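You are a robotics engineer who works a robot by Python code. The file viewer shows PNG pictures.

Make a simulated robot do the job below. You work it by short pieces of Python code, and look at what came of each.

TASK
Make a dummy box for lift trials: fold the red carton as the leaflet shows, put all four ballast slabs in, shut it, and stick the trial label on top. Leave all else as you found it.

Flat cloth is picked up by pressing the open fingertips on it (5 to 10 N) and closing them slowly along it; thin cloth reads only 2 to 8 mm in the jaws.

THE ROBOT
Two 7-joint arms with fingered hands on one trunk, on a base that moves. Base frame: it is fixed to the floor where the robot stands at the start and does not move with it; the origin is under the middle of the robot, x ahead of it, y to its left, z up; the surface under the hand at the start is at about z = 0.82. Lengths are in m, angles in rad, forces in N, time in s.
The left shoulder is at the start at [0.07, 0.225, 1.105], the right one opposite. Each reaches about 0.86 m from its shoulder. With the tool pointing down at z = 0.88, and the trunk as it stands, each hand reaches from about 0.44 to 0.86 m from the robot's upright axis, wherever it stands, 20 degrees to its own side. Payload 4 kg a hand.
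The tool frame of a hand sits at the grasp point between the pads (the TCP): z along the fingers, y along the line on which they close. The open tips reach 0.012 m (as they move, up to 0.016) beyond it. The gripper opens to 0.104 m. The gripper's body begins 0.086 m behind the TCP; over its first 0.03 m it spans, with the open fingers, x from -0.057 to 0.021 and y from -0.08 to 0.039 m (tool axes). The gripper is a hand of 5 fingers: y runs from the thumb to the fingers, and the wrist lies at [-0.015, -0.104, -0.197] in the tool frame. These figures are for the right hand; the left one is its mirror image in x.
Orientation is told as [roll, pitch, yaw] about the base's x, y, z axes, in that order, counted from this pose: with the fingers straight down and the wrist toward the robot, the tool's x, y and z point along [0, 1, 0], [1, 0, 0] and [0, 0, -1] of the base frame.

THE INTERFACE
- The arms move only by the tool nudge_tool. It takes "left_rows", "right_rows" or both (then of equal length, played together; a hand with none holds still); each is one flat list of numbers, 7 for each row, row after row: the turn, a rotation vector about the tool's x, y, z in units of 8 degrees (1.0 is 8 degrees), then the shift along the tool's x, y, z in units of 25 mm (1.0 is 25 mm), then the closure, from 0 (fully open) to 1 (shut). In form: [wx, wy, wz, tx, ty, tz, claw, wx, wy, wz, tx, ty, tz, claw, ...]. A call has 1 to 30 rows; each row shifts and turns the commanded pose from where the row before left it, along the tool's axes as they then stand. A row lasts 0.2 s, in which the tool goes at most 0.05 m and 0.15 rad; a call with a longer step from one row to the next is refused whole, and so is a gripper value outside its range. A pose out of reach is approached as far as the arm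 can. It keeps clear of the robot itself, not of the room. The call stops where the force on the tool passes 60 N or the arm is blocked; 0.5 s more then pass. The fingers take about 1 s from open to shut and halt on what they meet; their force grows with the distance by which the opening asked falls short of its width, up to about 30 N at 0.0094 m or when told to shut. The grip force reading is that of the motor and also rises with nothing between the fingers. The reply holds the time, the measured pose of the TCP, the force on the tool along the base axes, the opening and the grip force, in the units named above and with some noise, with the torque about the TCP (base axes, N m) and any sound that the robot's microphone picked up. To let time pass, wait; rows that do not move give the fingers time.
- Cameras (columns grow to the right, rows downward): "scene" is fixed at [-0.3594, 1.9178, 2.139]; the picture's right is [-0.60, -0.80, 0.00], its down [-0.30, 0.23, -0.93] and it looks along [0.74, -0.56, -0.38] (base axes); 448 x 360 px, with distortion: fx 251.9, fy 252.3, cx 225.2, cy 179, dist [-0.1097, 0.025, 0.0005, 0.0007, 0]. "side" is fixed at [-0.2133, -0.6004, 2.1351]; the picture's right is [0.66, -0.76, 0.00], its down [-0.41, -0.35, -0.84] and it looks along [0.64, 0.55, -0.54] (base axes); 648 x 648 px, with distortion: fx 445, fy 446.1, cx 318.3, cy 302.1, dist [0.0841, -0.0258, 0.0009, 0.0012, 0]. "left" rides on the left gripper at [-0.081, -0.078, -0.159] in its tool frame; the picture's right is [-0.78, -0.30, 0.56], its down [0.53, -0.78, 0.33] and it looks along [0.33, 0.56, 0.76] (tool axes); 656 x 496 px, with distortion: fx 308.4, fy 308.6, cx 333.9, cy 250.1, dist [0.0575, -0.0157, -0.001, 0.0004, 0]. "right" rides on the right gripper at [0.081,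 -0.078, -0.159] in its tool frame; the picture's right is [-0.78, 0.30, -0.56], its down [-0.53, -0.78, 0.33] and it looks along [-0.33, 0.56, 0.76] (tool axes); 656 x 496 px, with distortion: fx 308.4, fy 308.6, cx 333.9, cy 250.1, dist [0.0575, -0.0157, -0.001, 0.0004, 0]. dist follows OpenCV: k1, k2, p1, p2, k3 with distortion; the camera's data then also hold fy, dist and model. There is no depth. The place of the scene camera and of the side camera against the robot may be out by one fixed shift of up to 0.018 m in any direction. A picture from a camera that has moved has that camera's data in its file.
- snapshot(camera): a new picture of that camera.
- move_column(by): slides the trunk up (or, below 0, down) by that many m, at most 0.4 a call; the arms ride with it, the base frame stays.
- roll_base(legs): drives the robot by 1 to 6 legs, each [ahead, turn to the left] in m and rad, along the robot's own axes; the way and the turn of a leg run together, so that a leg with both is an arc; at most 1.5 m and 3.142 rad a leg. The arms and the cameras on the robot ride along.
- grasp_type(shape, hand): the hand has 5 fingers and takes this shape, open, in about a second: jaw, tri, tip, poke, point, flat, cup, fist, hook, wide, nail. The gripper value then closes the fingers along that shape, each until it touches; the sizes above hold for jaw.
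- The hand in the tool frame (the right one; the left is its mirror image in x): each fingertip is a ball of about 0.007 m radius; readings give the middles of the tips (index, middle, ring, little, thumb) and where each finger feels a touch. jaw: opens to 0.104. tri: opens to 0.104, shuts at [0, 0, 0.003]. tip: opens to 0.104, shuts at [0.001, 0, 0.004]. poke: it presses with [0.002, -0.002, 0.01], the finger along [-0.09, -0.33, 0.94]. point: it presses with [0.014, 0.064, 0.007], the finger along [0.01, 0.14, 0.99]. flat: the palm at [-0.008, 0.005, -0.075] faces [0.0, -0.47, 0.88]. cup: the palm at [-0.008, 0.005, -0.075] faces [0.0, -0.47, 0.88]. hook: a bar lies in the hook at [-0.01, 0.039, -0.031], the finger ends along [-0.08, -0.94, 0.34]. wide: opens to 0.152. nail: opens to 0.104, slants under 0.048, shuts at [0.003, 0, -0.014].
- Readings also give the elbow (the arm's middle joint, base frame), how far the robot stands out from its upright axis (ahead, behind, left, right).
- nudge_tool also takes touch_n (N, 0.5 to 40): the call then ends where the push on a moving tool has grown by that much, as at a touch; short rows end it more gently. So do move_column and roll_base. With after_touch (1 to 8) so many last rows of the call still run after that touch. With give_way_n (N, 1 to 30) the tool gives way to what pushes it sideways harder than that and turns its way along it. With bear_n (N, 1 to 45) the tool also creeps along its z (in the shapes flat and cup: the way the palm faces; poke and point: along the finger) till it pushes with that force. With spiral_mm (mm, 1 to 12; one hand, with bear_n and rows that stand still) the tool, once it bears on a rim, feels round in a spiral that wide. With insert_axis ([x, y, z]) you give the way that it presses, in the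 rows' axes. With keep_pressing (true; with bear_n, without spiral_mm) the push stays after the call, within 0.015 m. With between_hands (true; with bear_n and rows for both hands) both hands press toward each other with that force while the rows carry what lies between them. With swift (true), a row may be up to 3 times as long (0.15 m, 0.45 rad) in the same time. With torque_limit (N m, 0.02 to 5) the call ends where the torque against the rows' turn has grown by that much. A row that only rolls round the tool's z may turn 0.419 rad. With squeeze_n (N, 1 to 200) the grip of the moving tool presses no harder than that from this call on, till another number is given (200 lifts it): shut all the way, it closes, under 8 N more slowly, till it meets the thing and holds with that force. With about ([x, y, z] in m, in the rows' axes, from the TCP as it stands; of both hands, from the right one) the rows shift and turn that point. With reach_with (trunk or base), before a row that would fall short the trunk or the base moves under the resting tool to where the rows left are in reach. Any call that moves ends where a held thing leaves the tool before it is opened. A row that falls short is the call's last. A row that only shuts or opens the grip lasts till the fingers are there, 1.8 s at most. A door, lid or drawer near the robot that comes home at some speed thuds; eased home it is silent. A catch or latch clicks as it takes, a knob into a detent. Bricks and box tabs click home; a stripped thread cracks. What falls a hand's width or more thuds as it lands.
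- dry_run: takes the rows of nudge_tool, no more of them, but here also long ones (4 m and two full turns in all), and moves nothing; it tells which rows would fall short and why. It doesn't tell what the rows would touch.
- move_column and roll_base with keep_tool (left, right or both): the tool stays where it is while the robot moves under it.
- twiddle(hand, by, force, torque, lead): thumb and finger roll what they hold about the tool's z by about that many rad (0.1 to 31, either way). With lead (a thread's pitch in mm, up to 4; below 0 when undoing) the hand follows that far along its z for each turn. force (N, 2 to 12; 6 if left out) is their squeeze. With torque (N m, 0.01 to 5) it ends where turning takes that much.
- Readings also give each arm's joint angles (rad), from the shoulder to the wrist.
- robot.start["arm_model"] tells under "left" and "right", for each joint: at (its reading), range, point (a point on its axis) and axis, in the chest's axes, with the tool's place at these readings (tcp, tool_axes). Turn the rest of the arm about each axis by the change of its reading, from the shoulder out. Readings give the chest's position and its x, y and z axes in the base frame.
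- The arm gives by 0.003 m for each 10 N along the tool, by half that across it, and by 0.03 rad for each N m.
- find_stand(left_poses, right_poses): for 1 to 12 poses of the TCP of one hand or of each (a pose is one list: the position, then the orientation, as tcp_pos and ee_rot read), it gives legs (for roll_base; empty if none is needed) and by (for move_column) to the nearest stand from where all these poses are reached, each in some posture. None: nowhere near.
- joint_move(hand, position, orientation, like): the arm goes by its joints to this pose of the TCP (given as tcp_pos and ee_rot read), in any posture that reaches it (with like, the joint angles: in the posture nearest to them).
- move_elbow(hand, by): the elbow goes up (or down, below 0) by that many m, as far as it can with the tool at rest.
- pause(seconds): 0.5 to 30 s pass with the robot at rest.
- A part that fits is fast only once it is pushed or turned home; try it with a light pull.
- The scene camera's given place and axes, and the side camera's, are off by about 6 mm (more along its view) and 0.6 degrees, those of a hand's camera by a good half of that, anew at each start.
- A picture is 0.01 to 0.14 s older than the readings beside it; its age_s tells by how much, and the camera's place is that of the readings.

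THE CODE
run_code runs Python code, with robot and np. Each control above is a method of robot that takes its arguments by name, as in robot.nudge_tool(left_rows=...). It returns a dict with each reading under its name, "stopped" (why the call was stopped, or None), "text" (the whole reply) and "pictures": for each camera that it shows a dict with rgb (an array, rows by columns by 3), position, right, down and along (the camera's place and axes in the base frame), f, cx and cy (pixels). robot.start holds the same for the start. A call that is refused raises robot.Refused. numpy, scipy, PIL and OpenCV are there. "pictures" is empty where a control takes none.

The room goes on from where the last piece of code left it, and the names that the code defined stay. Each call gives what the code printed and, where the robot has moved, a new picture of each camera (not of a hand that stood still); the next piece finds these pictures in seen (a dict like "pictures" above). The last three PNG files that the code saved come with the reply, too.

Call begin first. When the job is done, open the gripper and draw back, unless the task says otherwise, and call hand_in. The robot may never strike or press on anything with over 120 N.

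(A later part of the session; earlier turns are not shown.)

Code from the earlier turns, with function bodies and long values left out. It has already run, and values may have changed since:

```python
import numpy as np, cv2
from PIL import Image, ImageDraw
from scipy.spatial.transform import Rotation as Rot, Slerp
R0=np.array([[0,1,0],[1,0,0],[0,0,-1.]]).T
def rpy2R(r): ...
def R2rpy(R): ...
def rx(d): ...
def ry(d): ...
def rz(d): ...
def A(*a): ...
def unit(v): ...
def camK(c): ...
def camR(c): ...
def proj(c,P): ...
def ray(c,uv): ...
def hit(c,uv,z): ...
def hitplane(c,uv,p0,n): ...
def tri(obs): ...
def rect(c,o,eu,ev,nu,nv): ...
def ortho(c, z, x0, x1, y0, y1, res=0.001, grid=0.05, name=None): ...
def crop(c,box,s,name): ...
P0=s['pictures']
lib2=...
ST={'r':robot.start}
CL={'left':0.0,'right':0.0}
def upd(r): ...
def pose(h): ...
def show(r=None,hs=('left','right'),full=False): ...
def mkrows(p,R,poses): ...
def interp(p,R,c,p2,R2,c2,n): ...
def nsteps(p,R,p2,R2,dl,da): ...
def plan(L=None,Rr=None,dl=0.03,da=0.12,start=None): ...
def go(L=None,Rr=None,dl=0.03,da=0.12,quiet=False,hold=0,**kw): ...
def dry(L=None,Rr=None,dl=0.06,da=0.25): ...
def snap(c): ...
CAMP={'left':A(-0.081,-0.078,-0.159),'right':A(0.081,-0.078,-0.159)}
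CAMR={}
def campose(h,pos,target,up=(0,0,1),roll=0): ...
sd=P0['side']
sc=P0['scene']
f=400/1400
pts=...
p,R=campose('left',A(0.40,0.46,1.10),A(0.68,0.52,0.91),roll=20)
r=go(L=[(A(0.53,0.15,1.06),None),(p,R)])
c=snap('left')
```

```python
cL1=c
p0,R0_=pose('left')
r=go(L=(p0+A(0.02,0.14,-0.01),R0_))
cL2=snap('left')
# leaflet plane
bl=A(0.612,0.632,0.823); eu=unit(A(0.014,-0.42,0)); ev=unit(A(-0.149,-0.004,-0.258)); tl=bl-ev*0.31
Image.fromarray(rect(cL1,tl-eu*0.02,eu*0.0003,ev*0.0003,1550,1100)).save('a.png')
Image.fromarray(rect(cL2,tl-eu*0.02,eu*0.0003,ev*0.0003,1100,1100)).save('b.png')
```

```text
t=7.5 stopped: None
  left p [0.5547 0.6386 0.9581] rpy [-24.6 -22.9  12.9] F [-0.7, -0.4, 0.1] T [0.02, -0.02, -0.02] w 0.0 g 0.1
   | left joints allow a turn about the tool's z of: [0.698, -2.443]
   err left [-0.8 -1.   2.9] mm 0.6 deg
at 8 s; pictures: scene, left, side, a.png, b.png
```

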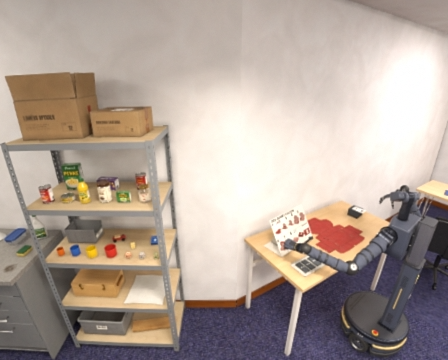

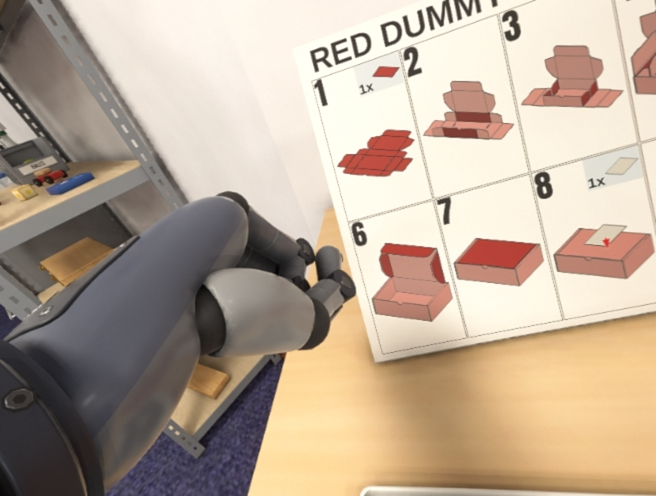

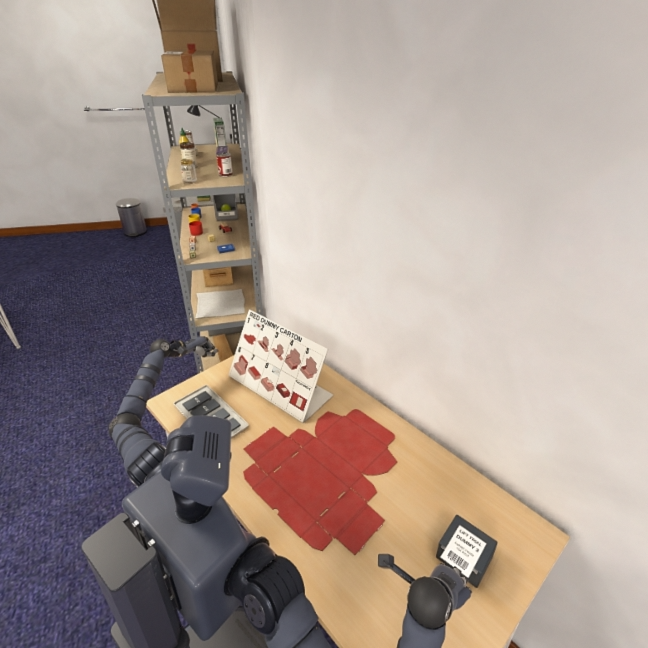

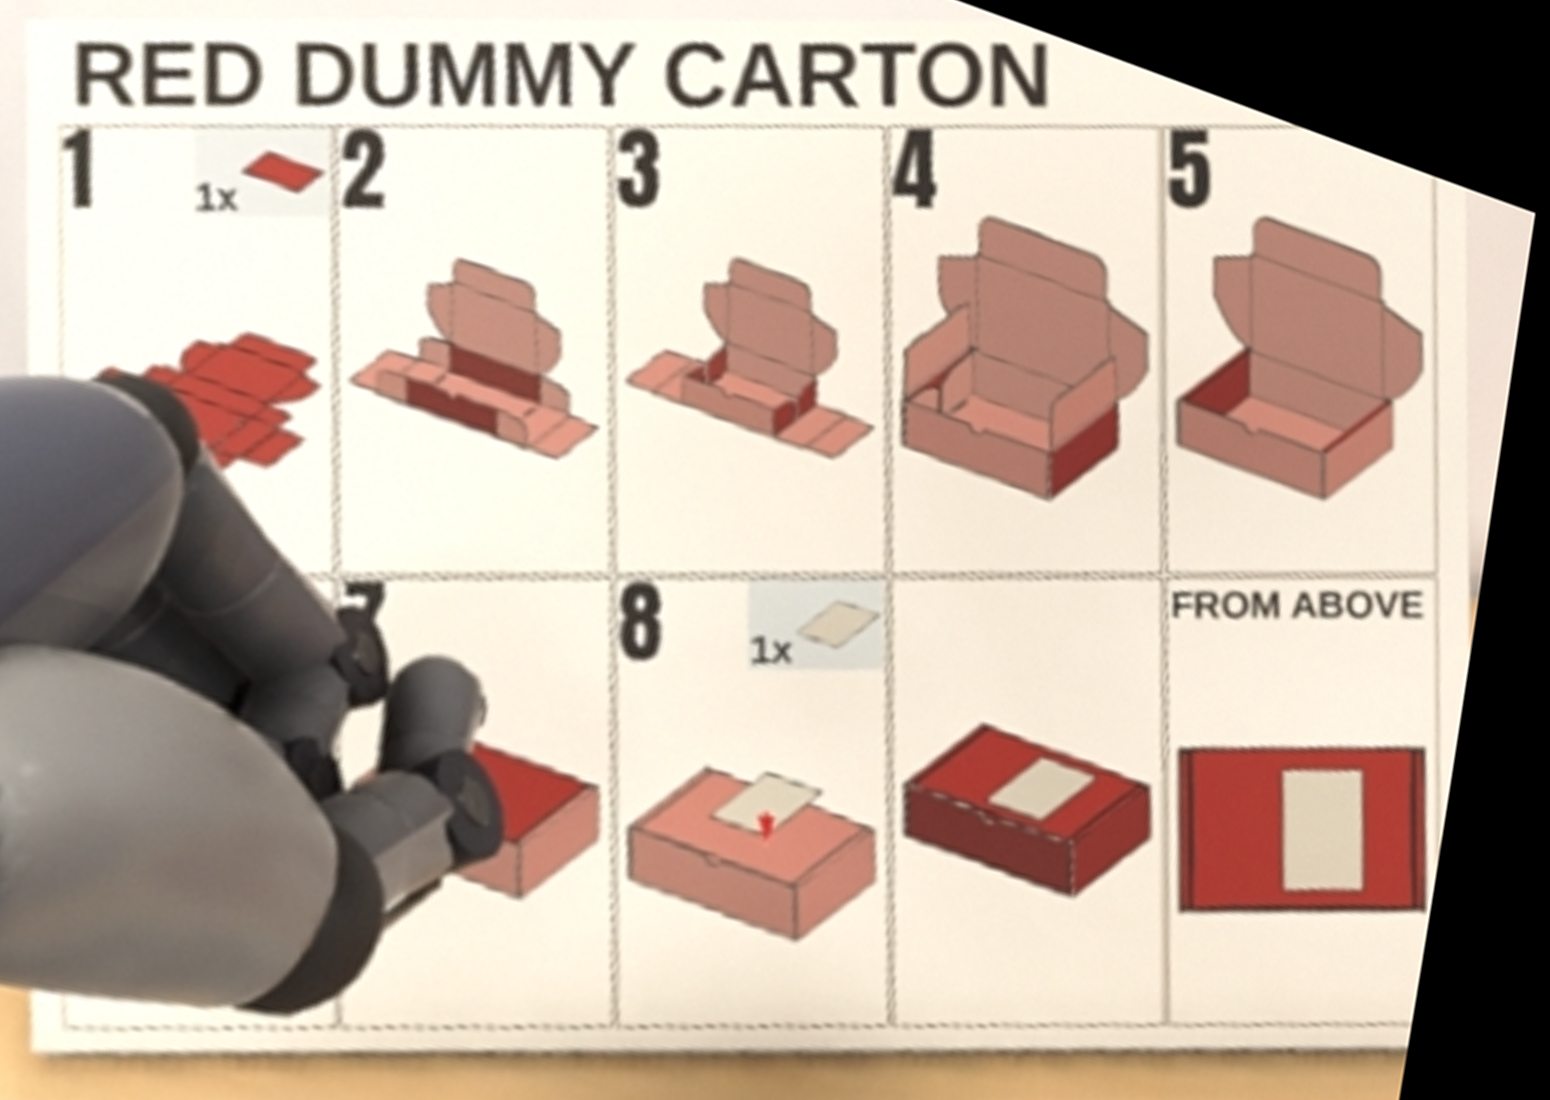

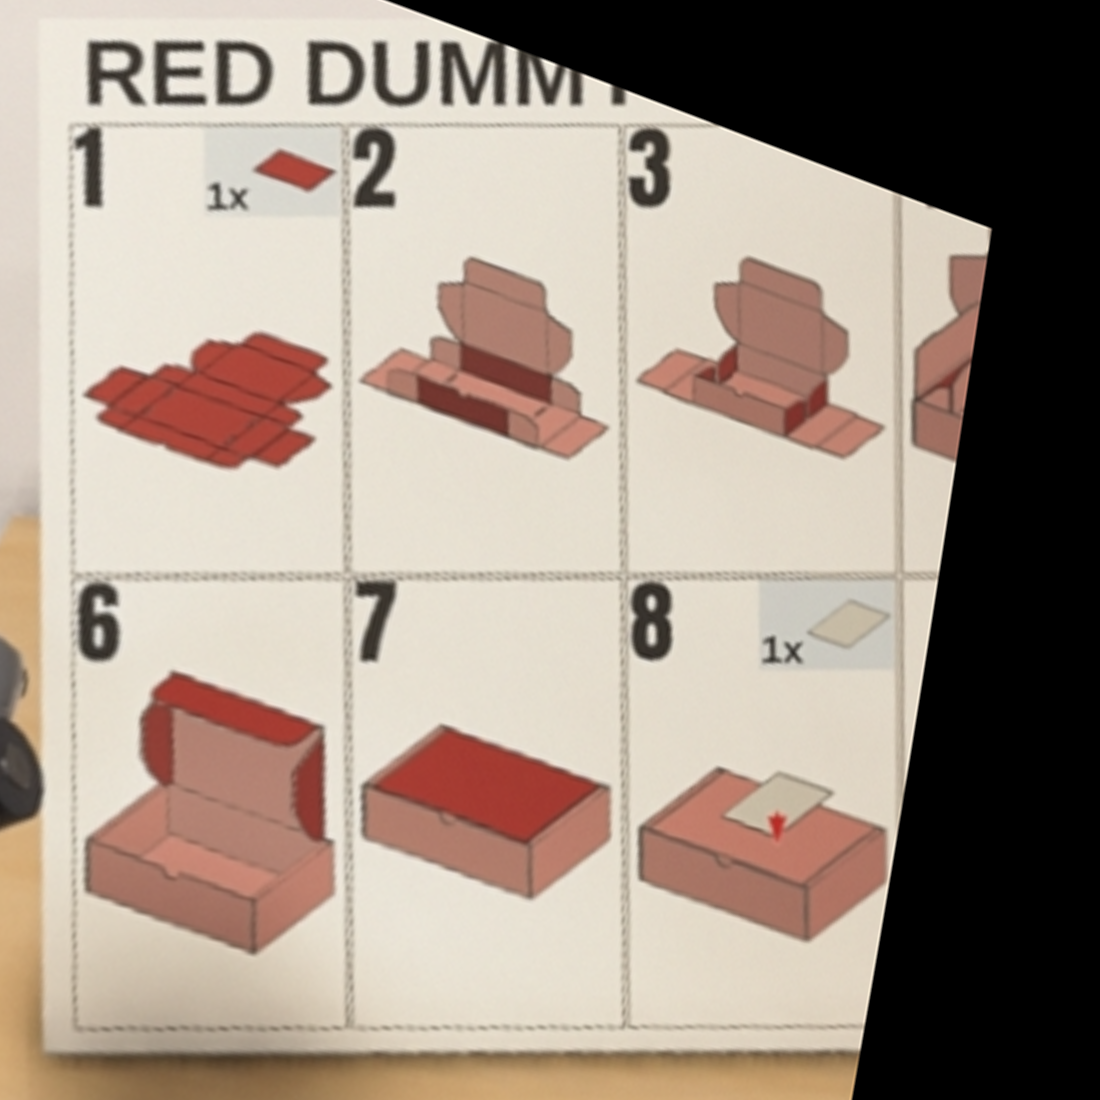

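```python
p,R=campose('left',A(0.36,0.50,1.13),A(0.47,0.60,0.82),up=(1,0,0),roll=20); print(p,np.degrees(R2rpy(R)))
p1,R1=pose('left')
r=go(L=[(p1+A(-0.05,-0.03,0.03),None),(A(0.42,0.62,1.0),R0)])
cT1=snap('left')
ortho(cT1,0.83,0.3,0.65,0.3,0.8,0.0005,0.05,'a.png')
r=go(L=[(A(0.45,0.33,1.0),R0)])
cB1=snap('left')
ortho(cB1,0.82,0.3,0.85,-0.1,0.45,0.0005,0.05,'b.png')
```

```text
[0.389  0.5682 0.9499] [-5.5802 14.0291  5.4904]
t=9.5 stopped: None
  left p [0.4201 0.6197 1.0006] rpy [0.2 0.1 0.3] F [0.5, -0.3, -0.5] T [-0.01, -0.04, -0.03] w 0.0 g 0.0
   | left joints allow a turn about the tool's z of: [1.571, -3.316]
   err left [ 0.1 -0.3  0.6] mm 0.4 deg
t=12.0 stopped: None
  left p [0.4495 0.3304 0.999 ] rpy [ 0.1  0.1 -0.2] F [0.8, -0.1, -0.3] T [0.02, 0.01, 0.02] w 0.0 g 0.0
   | left joints allow a turn about the tool's z of: [3.665, -2.443]
   err left [-0.5  0.4 -1. ] mm 0.2 deg
at 12 s; pictures: scene, left, side, a.png, b.png
```

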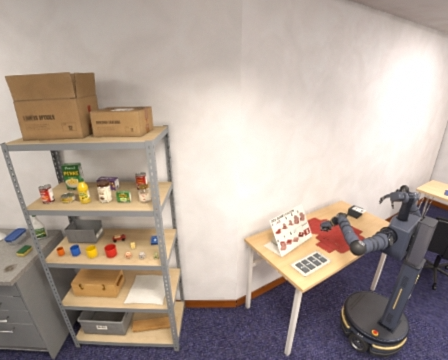

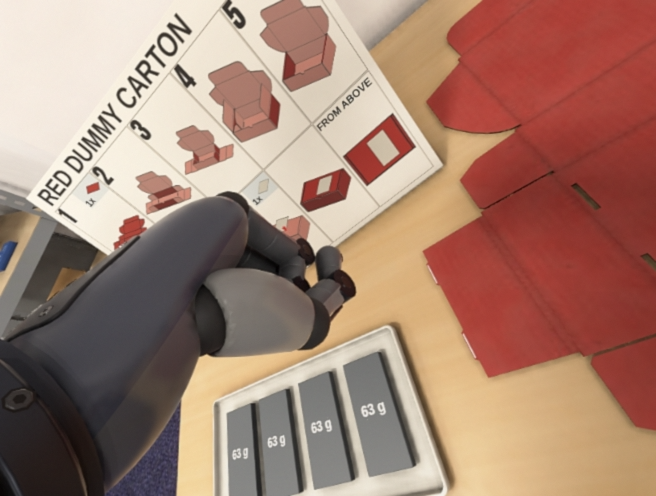

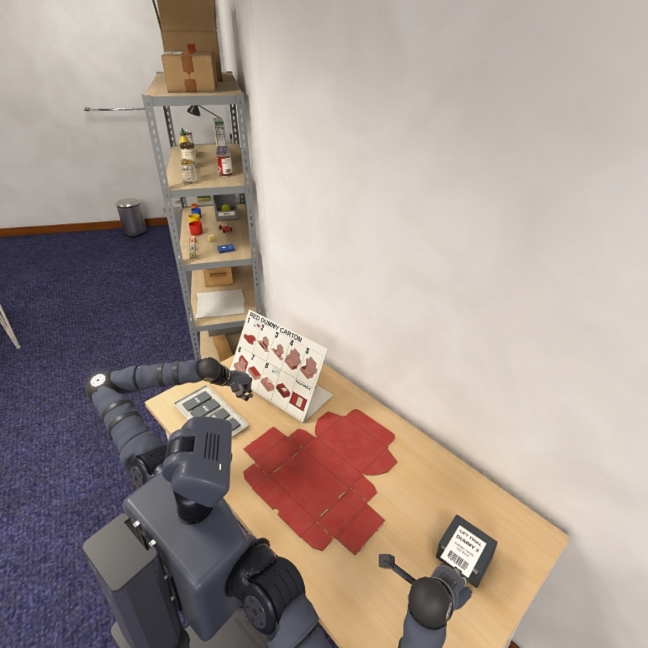

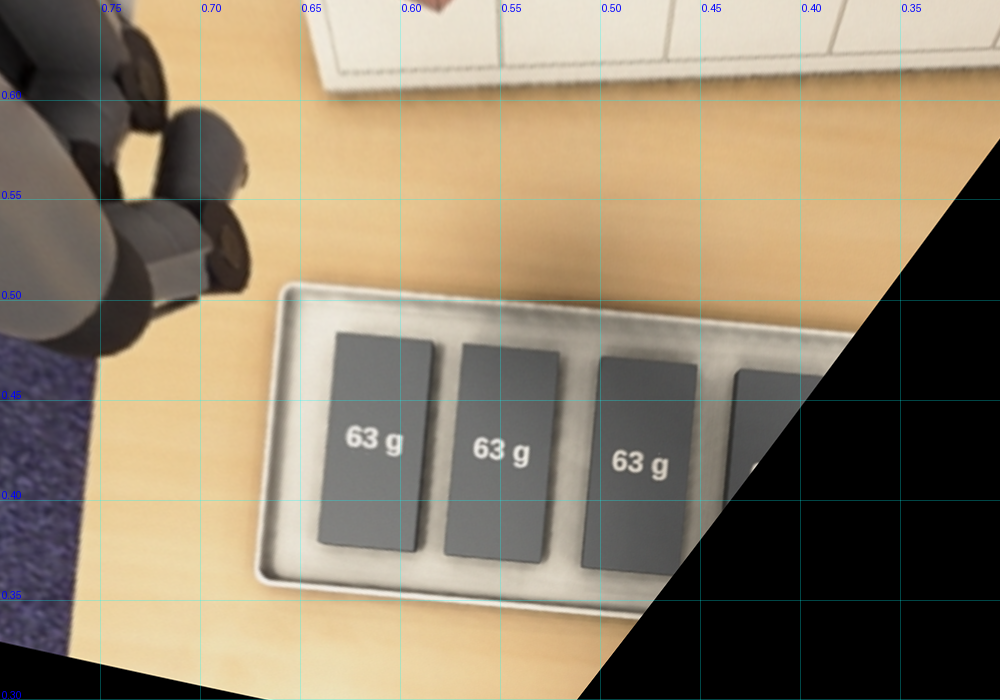

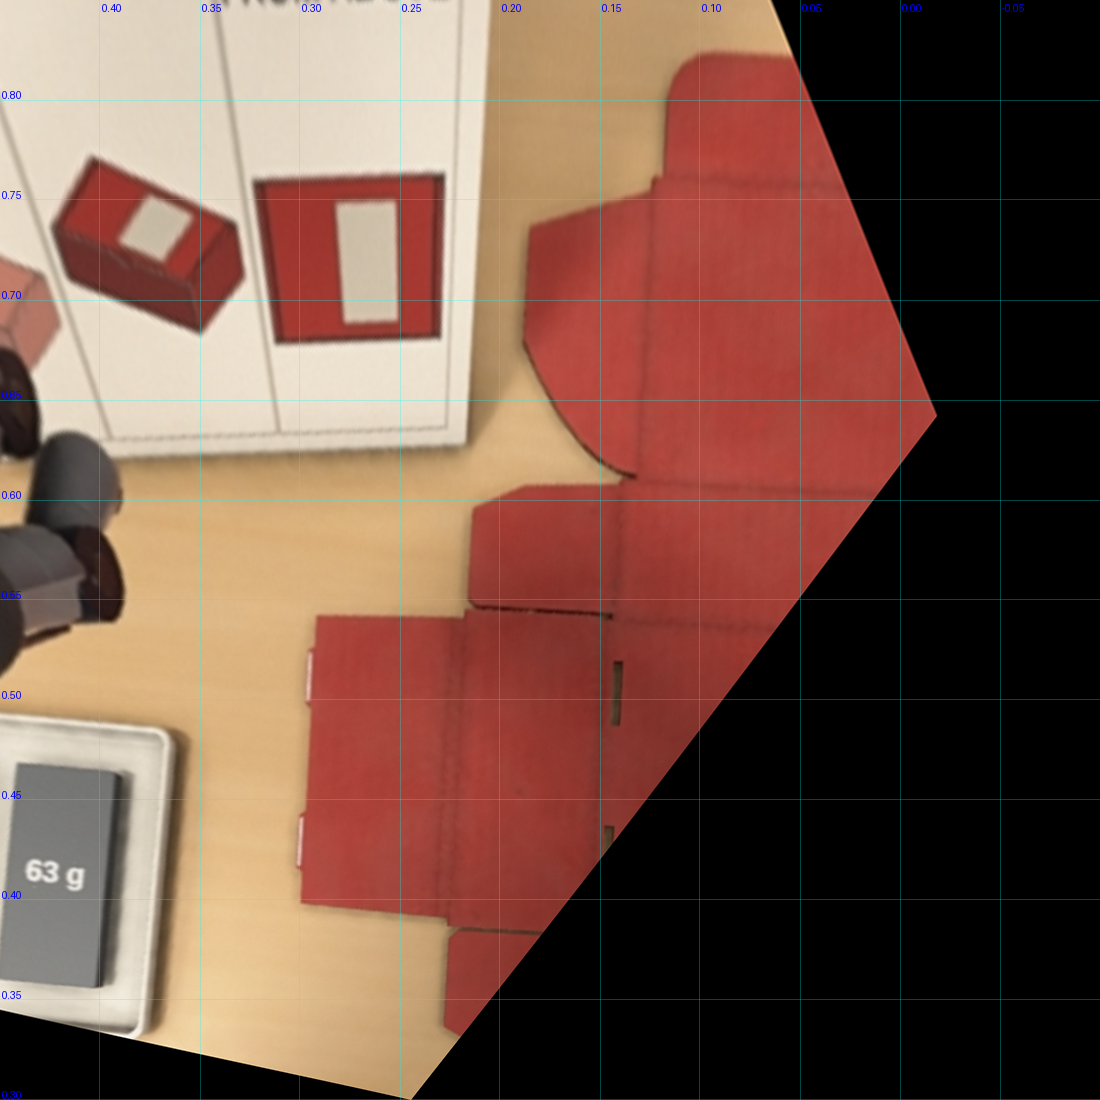

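```python
VW={'left':[cB1],'right':[]}; VP={'left':[pose('left')],'right':[]}
def view(h):
    c=snap(h); VW[h].append(c); VP[h].append(pose(h)); return c
r=upd(robot.grasp_type(shape='fist',hand='right'))
r=go(L=[(A(0.42,0.20,1.05),ry(10)@R0)],Rr=[(A(0.42,-0.25,1.05),ry(10)@R0)])
c1=view('left'); c2=view('right')
ortho(c1,0.82,0.28,0.85,-0.26,0.34,0.0005,0.05,'a.png')
ortho(c2,0.82,0.28,0.85,-0.26,0.34,0.0005,0.05,'b.png')
```

```text
t=15.9 stopped: None
  left p [0.4195 0.2006 1.0494] rpy [-0.2 10.1 -0.1] F [-0.2, -0.2, 0.2] T [-0.04, -0.03, 0.02] w 0.0 g 0.1
  right p [ 0.421  -0.2488  1.0498] rpy [-0.1 10.3 -0.1] F [-0.4, 0.0, -1.2] T [-0.02, 0.05, 0.01] w 0.0 g 0.0
   | left joints allow a turn about the tool's z of: [2.967, -1.222]
   | right joints allow a turn about the tool's z of: [1.571, -2.967]
   err left [-0.5  0.6 -0.6] mm 0.3 deg
   err right [ 1.   1.2 -0.2] mm 0.3 deg
at 16 s; pictures: scene, right, left, side, a.png, b.png
```

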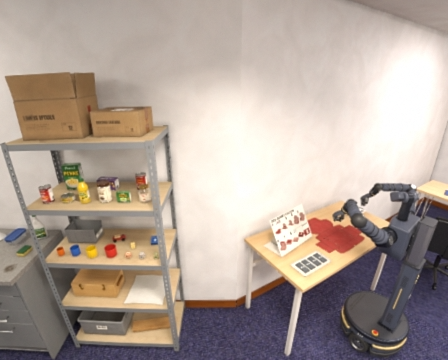

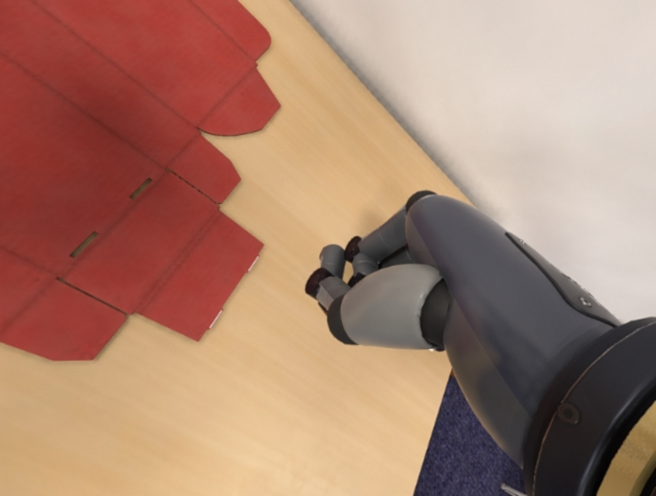

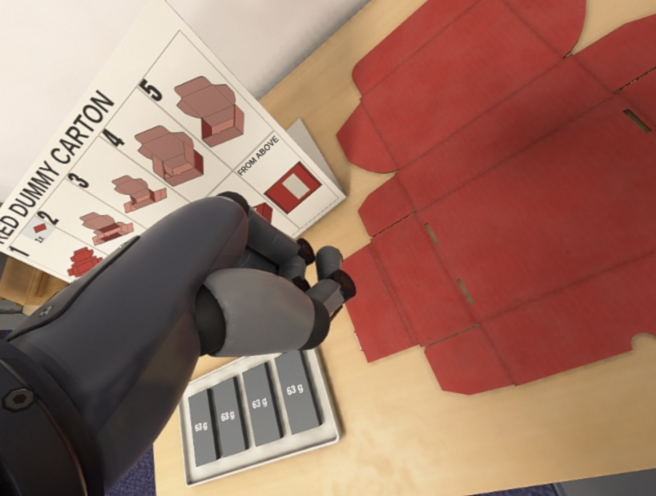

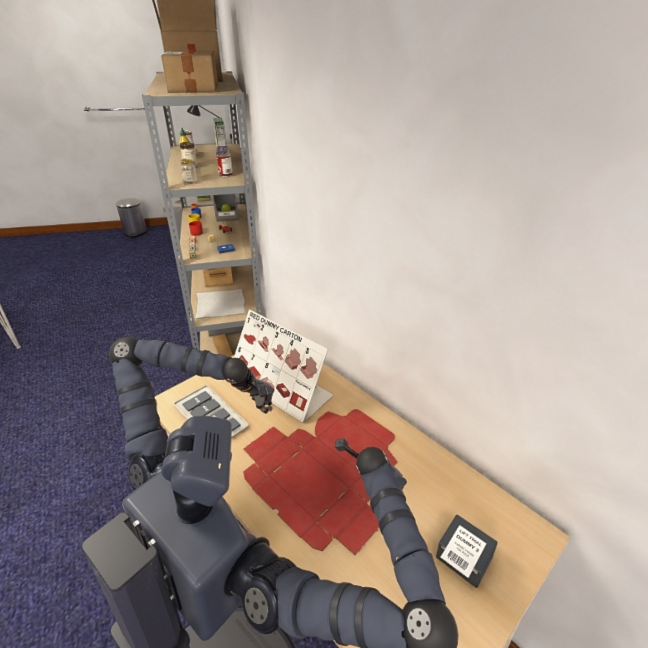

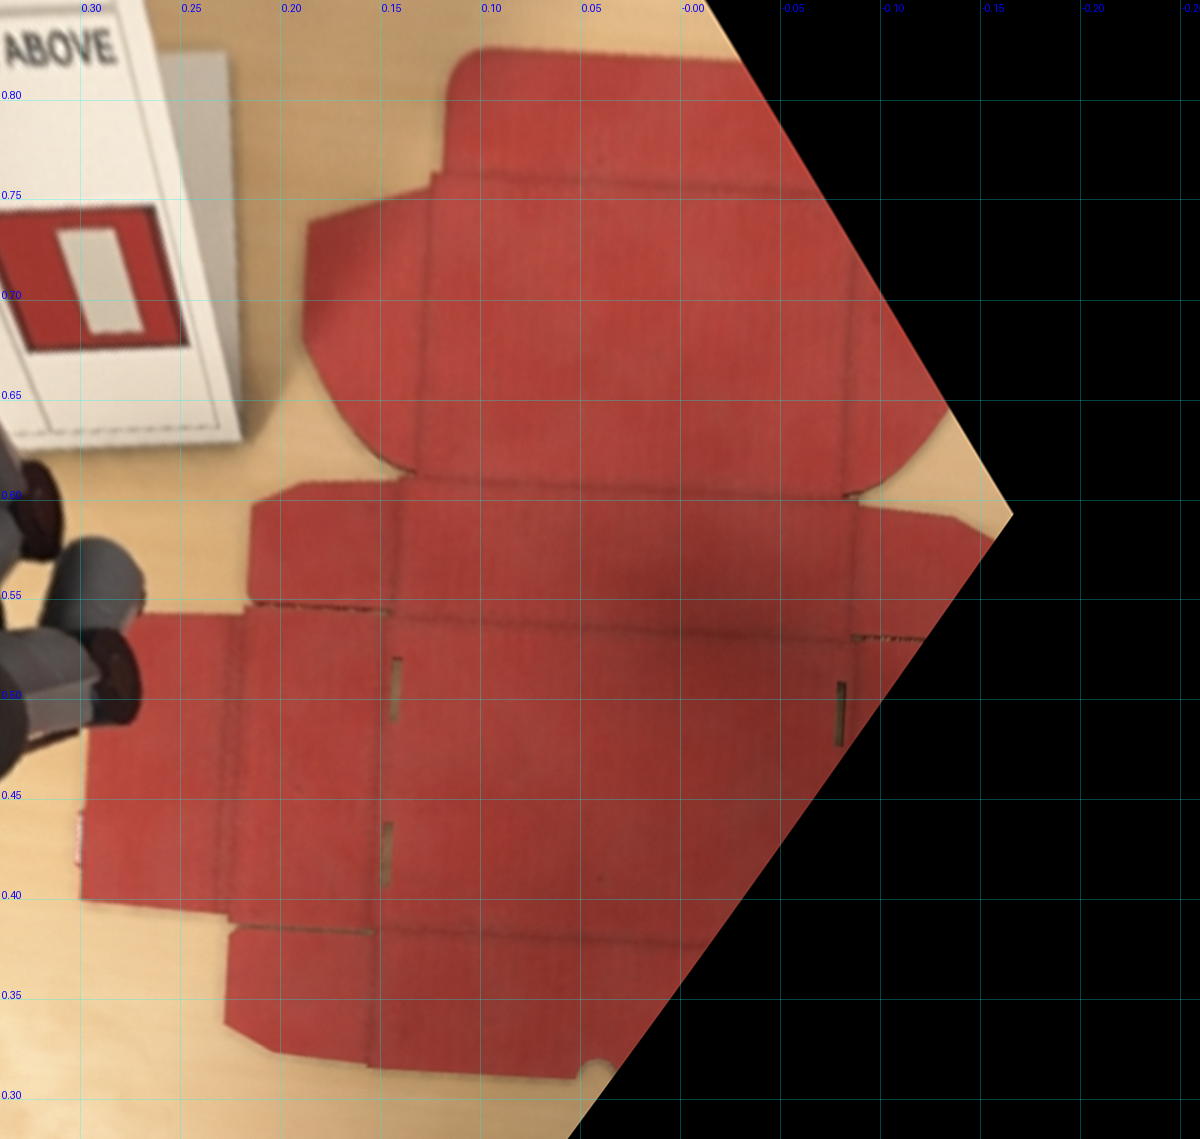

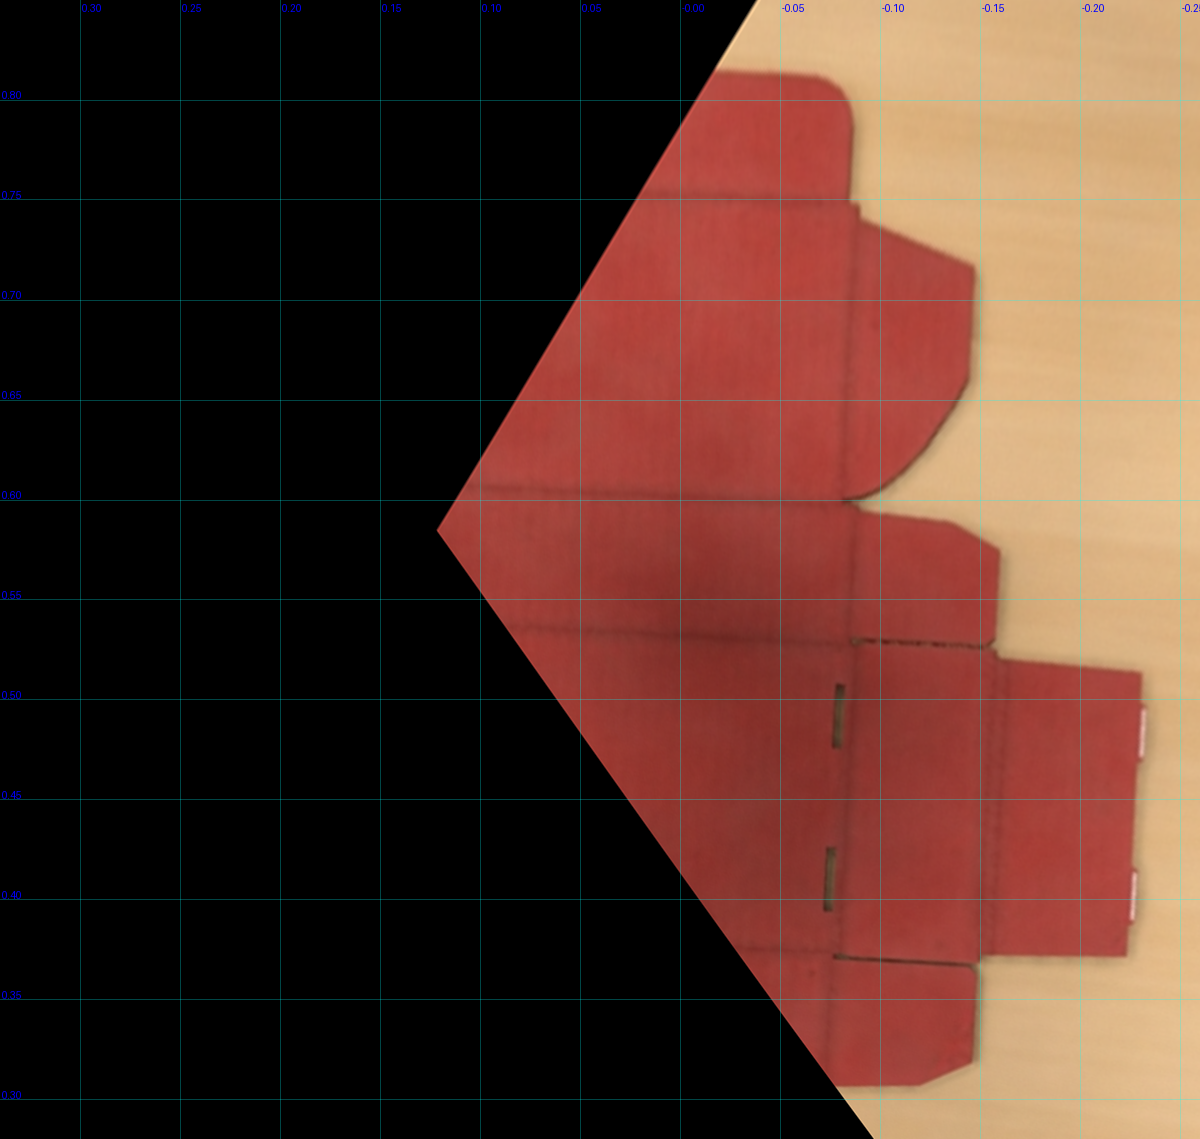

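```python
pR,RR=campose('right',A(0.30,-0.30,0.96),A(0.50,-0.27,0.83),roll=-40); print(pR,np.degrees(R2rpy(RR)))
pL,RL=campose('left',A(0.30,0.30,0.98),A(0.50,0.33,0.84),roll=40); print(pL,np.degrees(R2rpy(RL)))
dry(L=(pL,RL),Rr=(pR,RR))
```

```text
[ 0.447  -0.299   0.8323] [  6.4645 -21.1516  25.5761]
[0.4365 0.3414 0.8474] [ -7.1924 -19.3362  -8.1906]
5 rows: every row is in reach
left fingertips at the last pose, as now bent (base frame): [[0.413, 0.346, 0.902], [0.414, 0.361, 0.899], [0.412, 0.378, 0.901], [0.413, 0.39, 0.904], [0.444, 0.323, 0.875]]
right fingertips at the last pose, as now bent (base frame): [[0.426, -0.312, 0.886], [0.431, -0.326, 0.884], [0.434, -0.342, 0.886], [0.439, -0.354, 0.888], [0.449, -0.281, 0.861]]
at 16 s; pictures: scene, side
```

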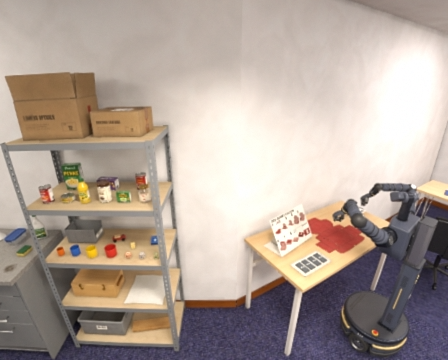

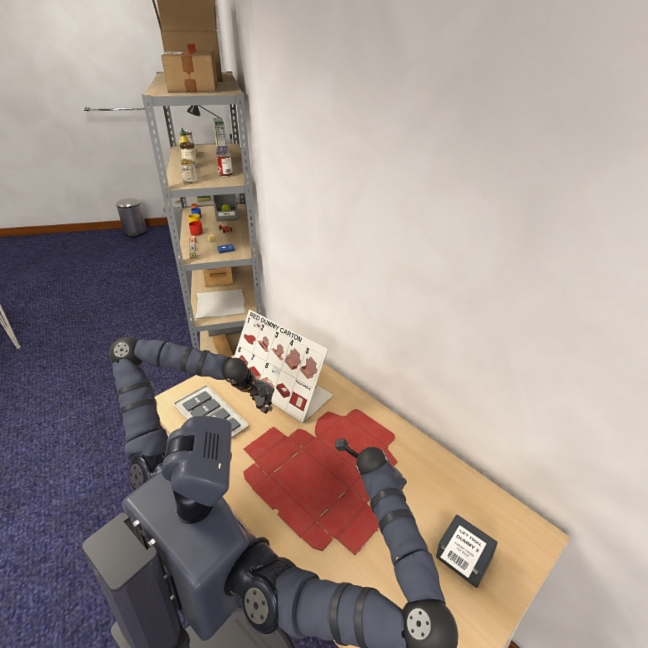

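```python
r=go(L=(pL+A(0,-0.03,0.025),RL),Rr=(pR+A(0,0.02,0.025),RR))
c1=view('left'); c2=view('right')
crop(c1,(256,100,656,420),3.5,'a.png'); crop(c2,(0,100,400,420),3.5,'b.png')
```

```text
t=17.9 stopped: None
  left p [0.4366 0.3116 0.8735] rpy [ -7.  -19.5  -8.4] F [0.1, 0.1, -0.1] T [0.0, -0.02, -0.02] w 0.0 g 0.1
  right p [ 0.4494 -0.2816  0.8582] rpy [  6.4 -21.5  25.4] F [-0.5, -0.3, -0.4] T [0.0, -0.02, -0.03] w 0.0 g 0.1
   | left joints allow a turn about the tool's z of: [0.349, -1.222]
   | right joints allow a turn about the tool's z of: [0.0, 0.0]
   err left [0.1 0.2 1.1] mm 0.2 deg
   err right [ 2.4 -2.6  0.9] mm 0.4 deg
at 18 s; pictures: scene, right, left, side, a.png, b.png
```

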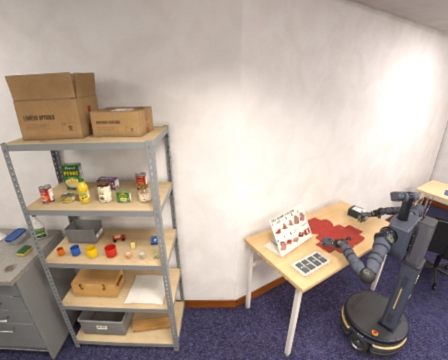

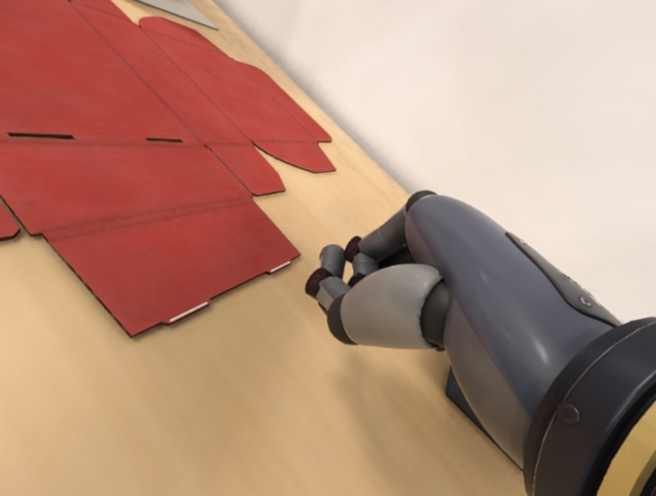

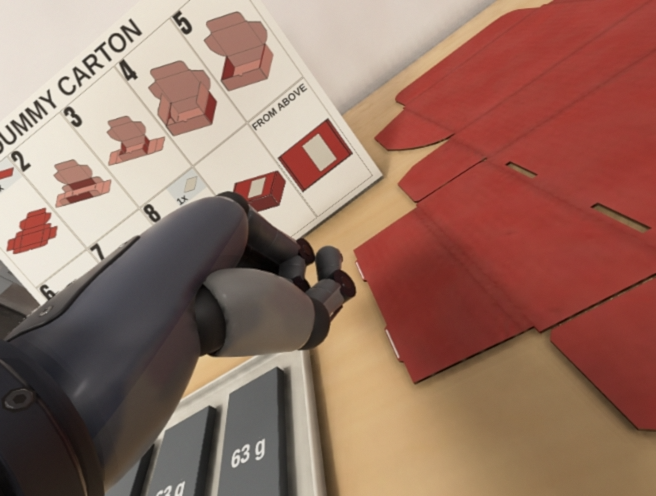

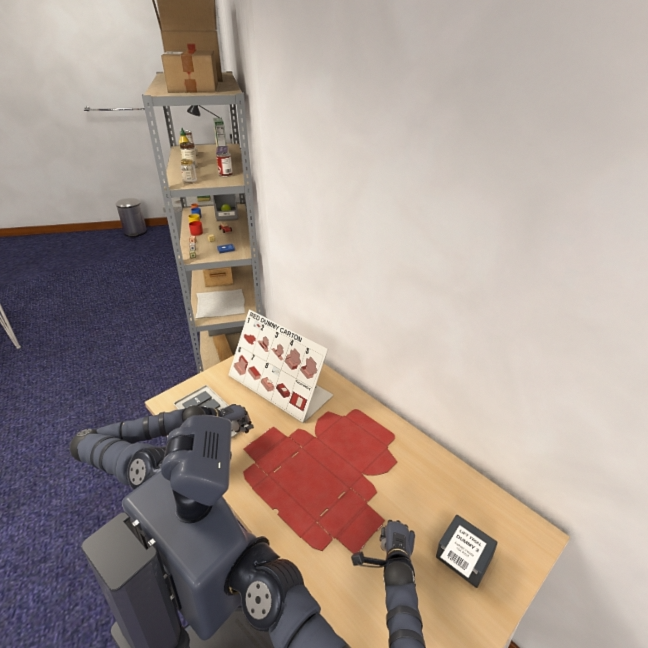

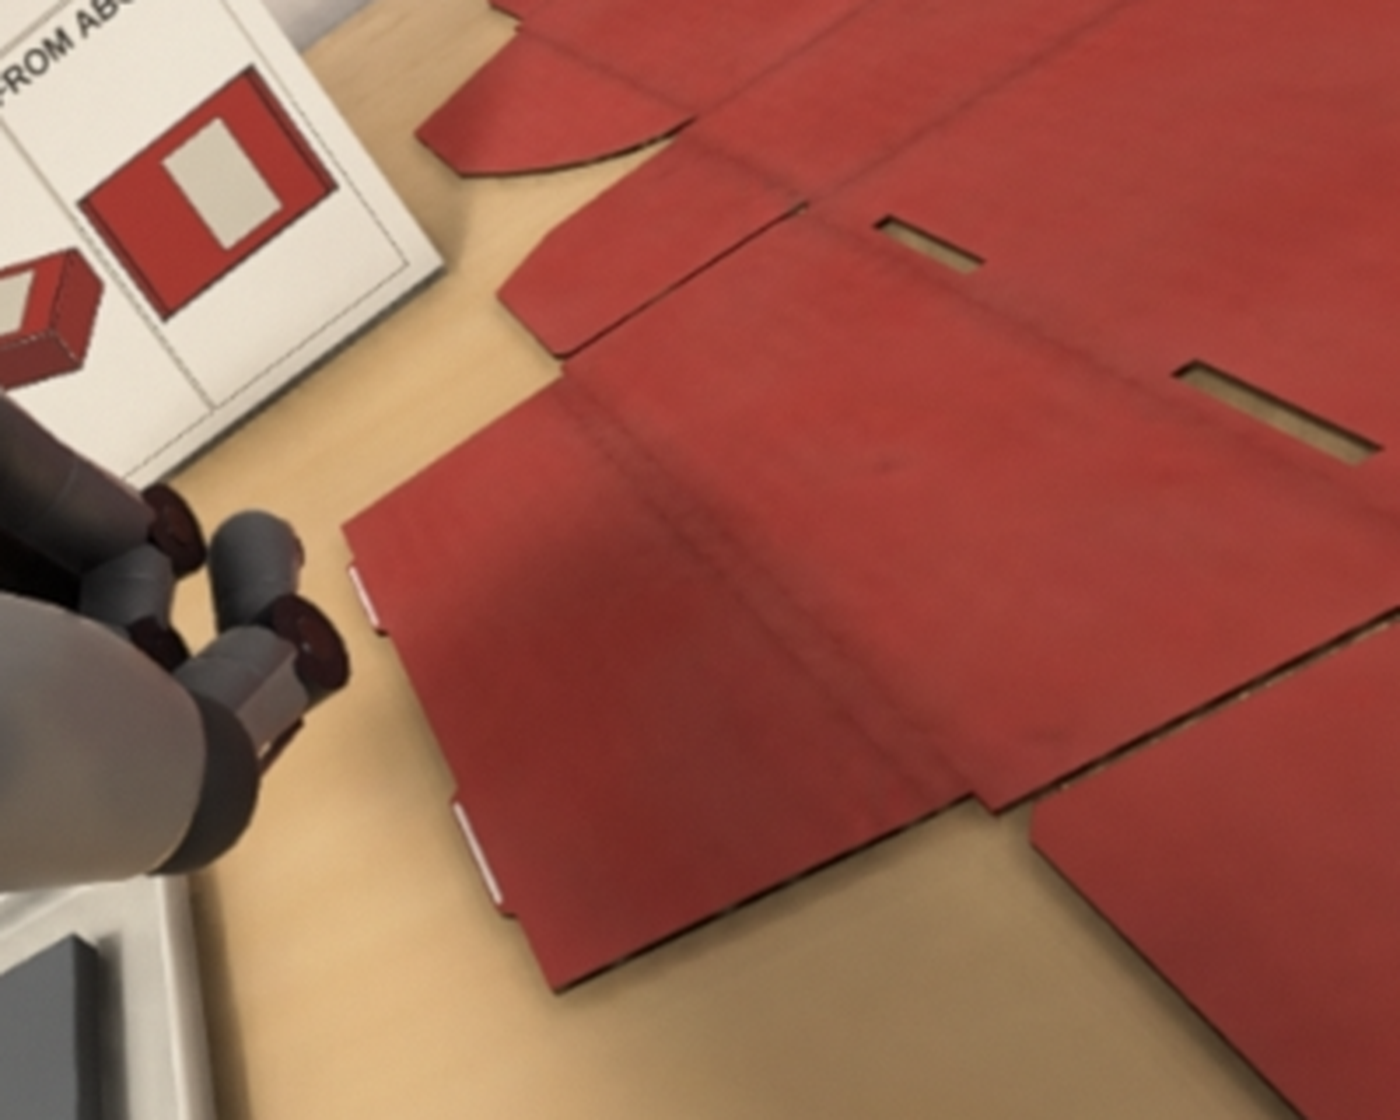

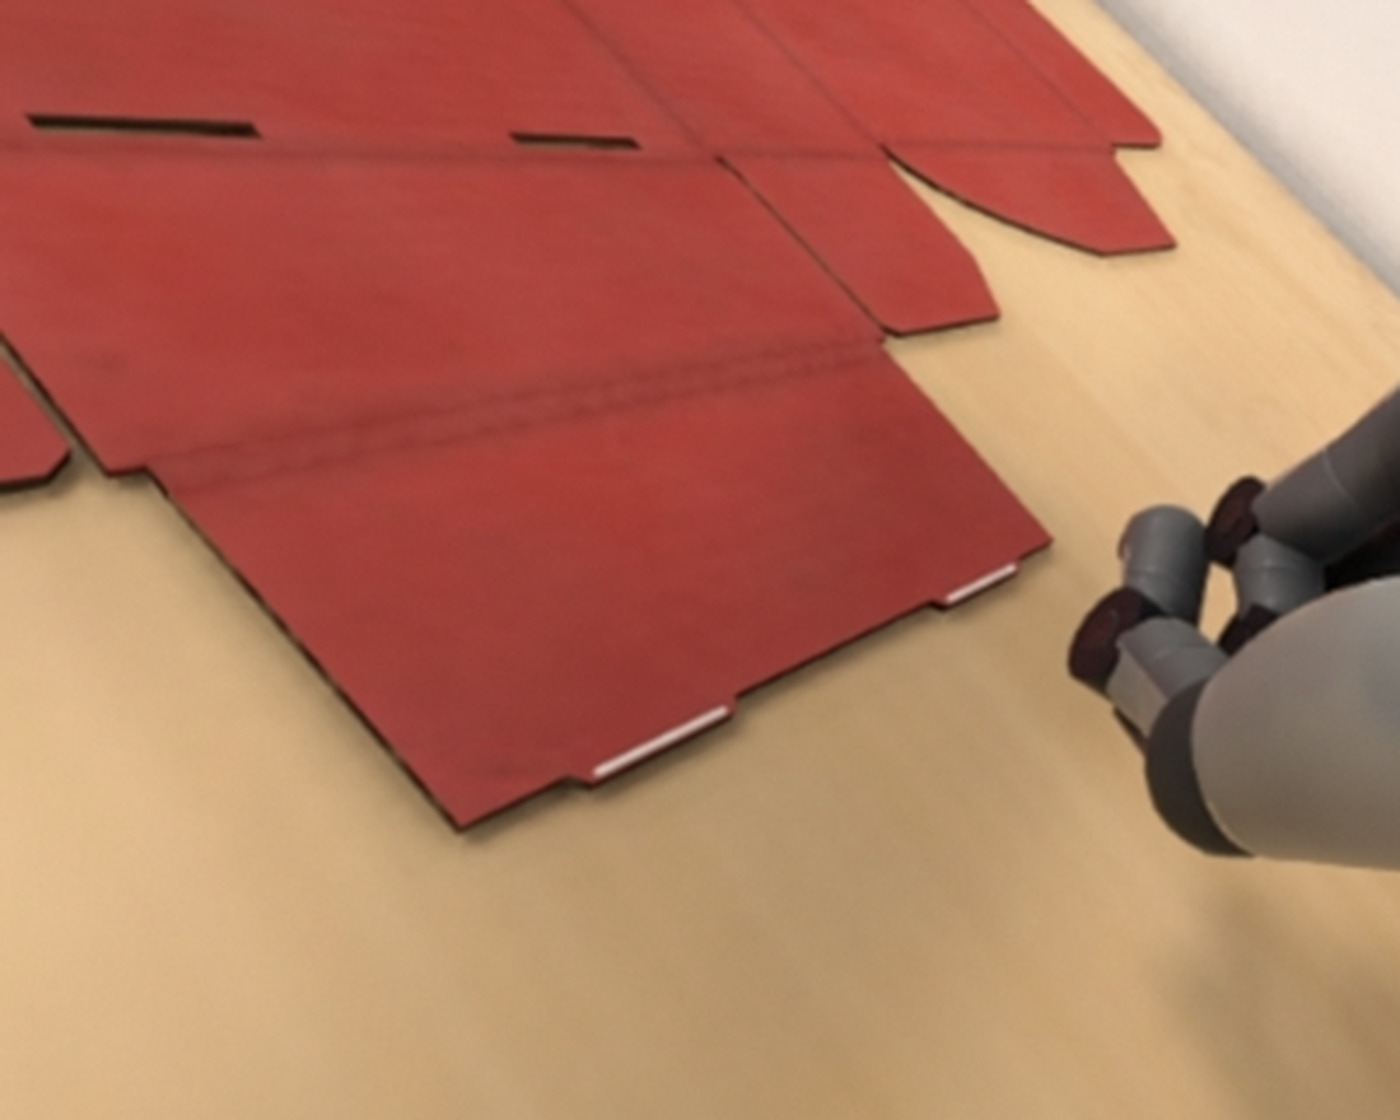

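```python
lib3=r'''
from scipy.optimize import least_squares
AM={h:{k:np.array(v,float) for k,v in robot.start['arm_model'][h].items()} for h in ('left','right')}
def rodr(a,t):
    K=np.array([[0,-a[2],a[1]],[a[2],0,-a[0]],[-a[1],a[0],0]]); return np.eye(3)+np.sin(t)*K+(1-np.cos(t))*K@K
def fk(h,q):
    m=AM[h]; R=np.eye(3); t=np.zeros(3); pts=[]; axs=[]
    for i in range(7):
        a=m['axis'][i]/np.linalg.norm(m['axis'][i]); p=m['point'][i]
        pts.append(R@p+t); axs.append(R@a)
        Ri=rodr(a,q[i]-m['at'][i]); t=R@(p-Ri@p)+t; R=R@Ri
    return R@m['tcp']+t, R@m['tool_axes'].T, np.array(pts), np.array(axs)
def chest():
    r=ST['r']; return np.array(r['chest position'],float), np.array(r['chest axes'],float).T
def ik(h,p,Rt,ch=None,q0=None,iters=60):
    cp,cR=ch or chest(); p=cR.T@(p-cp); Rt=cR.T@Rt
    lo,hi=AM[h]['range'].T; mid=(lo+hi)/2
    q=np.array(ST['r'][h+'_joint angles'] if q0 is None else q0,float)
    for it in range(iters):
        x,R,pts,axs=fk(h,q)
        e=np.r_[p-x,0.3*Rot.from_matrix(Rt@R.T).as_rotvec()]
        J=np.r_[np.cross(axs,x-pts).T,0.3*axs.T]
        Jp=J.T@np.linalg.inv(J@J.T+1e-4*np.eye(6))
        mg=np.minimum(q-lo,hi-q); g=np.sign(mid-q)*np.clip(0.6-mg,0,1)*0.4
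        dq=Jp@e+((np.eye(7)-Jp@J)@g if it<iters-8 else 0)
        dq*=min(1,0.4/np.abs(dq).max()) if np.abs(dq).max()>0 else 1
        q=np.clip(q+dq,lo,hi)
    x,R,pts,axs=fk(h,q); err=np.linalg.norm(p-x)+0.3*Rot.from_matrix(Rt@R.T).magnitude()
    return q,err,np.minimum(q-lo,hi-q).min(),cR@pts[3]+cp
def tips(h):
    p,R=pose(h); return p+np.array(ST['r'][h+'_fingertips'])@R.T
def shape(h,sh):
    r=upd(robot.grasp_type(shape=sh,hand=h)); CL[h]=0.0; print(h,sh,r[h+'_fingertips'],r[h+'_width']); return r
'''
open('lib3.py','w').write(lib3); exec(lib3)
for h in ('left','right'):
    x,R,_,_=fk(h,ST['r'][h+'_joint angles']); cp,cR=chest(); print(h,cR@x+cp,pose(h)[0],np.degrees(R2rpy(cR@R)),ST['r'][h+'_joint angles'])
r=go(L=(A(0.47,0.25,1.0),R0),Rr=(A(0.50,-0.28,1.0),R0))
shape('right','nail'); shape('left','poke')
for c in (0.3,0.54,0.7,0.85,1.0):
    r=go(Rr=(None,None,c),quiet=True); print(c,r['right_width'],r['right_fingertips'])
r=go(Rr=(None,None,0.7),quiet=True)
c=snap('right'); crop(c,(230,170,470,400),5,'a.png')
```

```text
left [0.4371 0.3125 0.8723] [0.4366 0.3116 0.8735] [ -7.098  -19.4867  -8.2231] [-0.661, 1.199, 0.473, 2.393, 0.768, -0.723, 0.677]
right [ 0.4501 -0.2798  0.8572] [ 0.4494 -0.2816  0.8582] [  6.4522 -21.5034  25.3919] [-0.763, 1.45, 0.417, 2.258, 1.018, -0.347, 0.419]
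t=19.7 stopped: None
  left p [0.4704 0.2504 1.0006] rpy [0.1 0.1 0.2] F [0.7, 0.1, 0.2] T [0.0, 0.01, -0.02] w 0.0 g 0.0
  right p [ 0.4993 -0.2781  0.9997] rpy [ 0.  -0.2  0.4] F [0.2, -0.1, 0.4] T [0.02, -0.02, 0.0] w 0.0 g 0.0
   | left joints allow a turn about the tool's z of: [3.491, -1.92]
   | right joints allow a turn about the tool's z of: [2.094, -3.142]
   err left [0.4 0.4 0.6] mm 0.2 deg
   err right [-0.7  1.9 -0.3] mm 0.4 deg
right nail [[0.0006, 0.0554, 0.0023], [-0.0097, -0.0038, -0.048], [-0.0249, -0.0079, -0.0574], [-0.0365, -0.0094, -0.0627], [0.0015, -0.0565, 0.001]] 0.0923
left poke [[-0.0019, 0.004, 0.0051], [0.0088, -0.0042, -0.0412], [0.0248, -0.0056, -0.0512], [0.0385, -0.0095, -0.0563], [-0.0123, 0.0009, -0.0381]] 0.0
0.3 0.0716 [[-0.0004, 0.0424, 0.0042], [-0.0092, -0.0037, -0.0473], [-0.0254, -0.0073, -0.0558], [-0.0374, -0.0077, -0.0624], [0.0002, -0.0446, 0.0029]]
0.54 0.0475 [[0.0015, 0.0308, -0.0148], [-0.0092, -0.0037, -0.0473], [-0.0254, -0.0073, -0.0558], [-0.0374, -0.0077, -0.0624], [0.0016, -0.0318, -0.0136]]
0.7 0.0317 [[0.0014, 0.0232, -0.0137], [-0.0092, -0.0037, -0.0473], [-0.0254, -0.0073, -0.0558], [-0.0355, -0.0082, -0.0615], [0.002, -0.0239, -0.0153]]
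0.85 0.0148 [[0.0035, 0.0148, -0.0128], [-0.0092, -0.0037, -0.0473], [-0.0254, -0.0073, -0.0558], [-0.0364, -0.0076, -0.061], [0.002, -0.0158, -0.0148]]
1.0 0.0001 [[0.0035, 0.0046, -0.0129], [-0.0092, -0.0037, -0.0473], [-0.0254, -0.0073, -0.0558], [-0.0364, -0.0076, -0.061], [0.0021, -0.0073, -0.0149]]
at 30 s; pictures: scene, right, left, side, a.png
```

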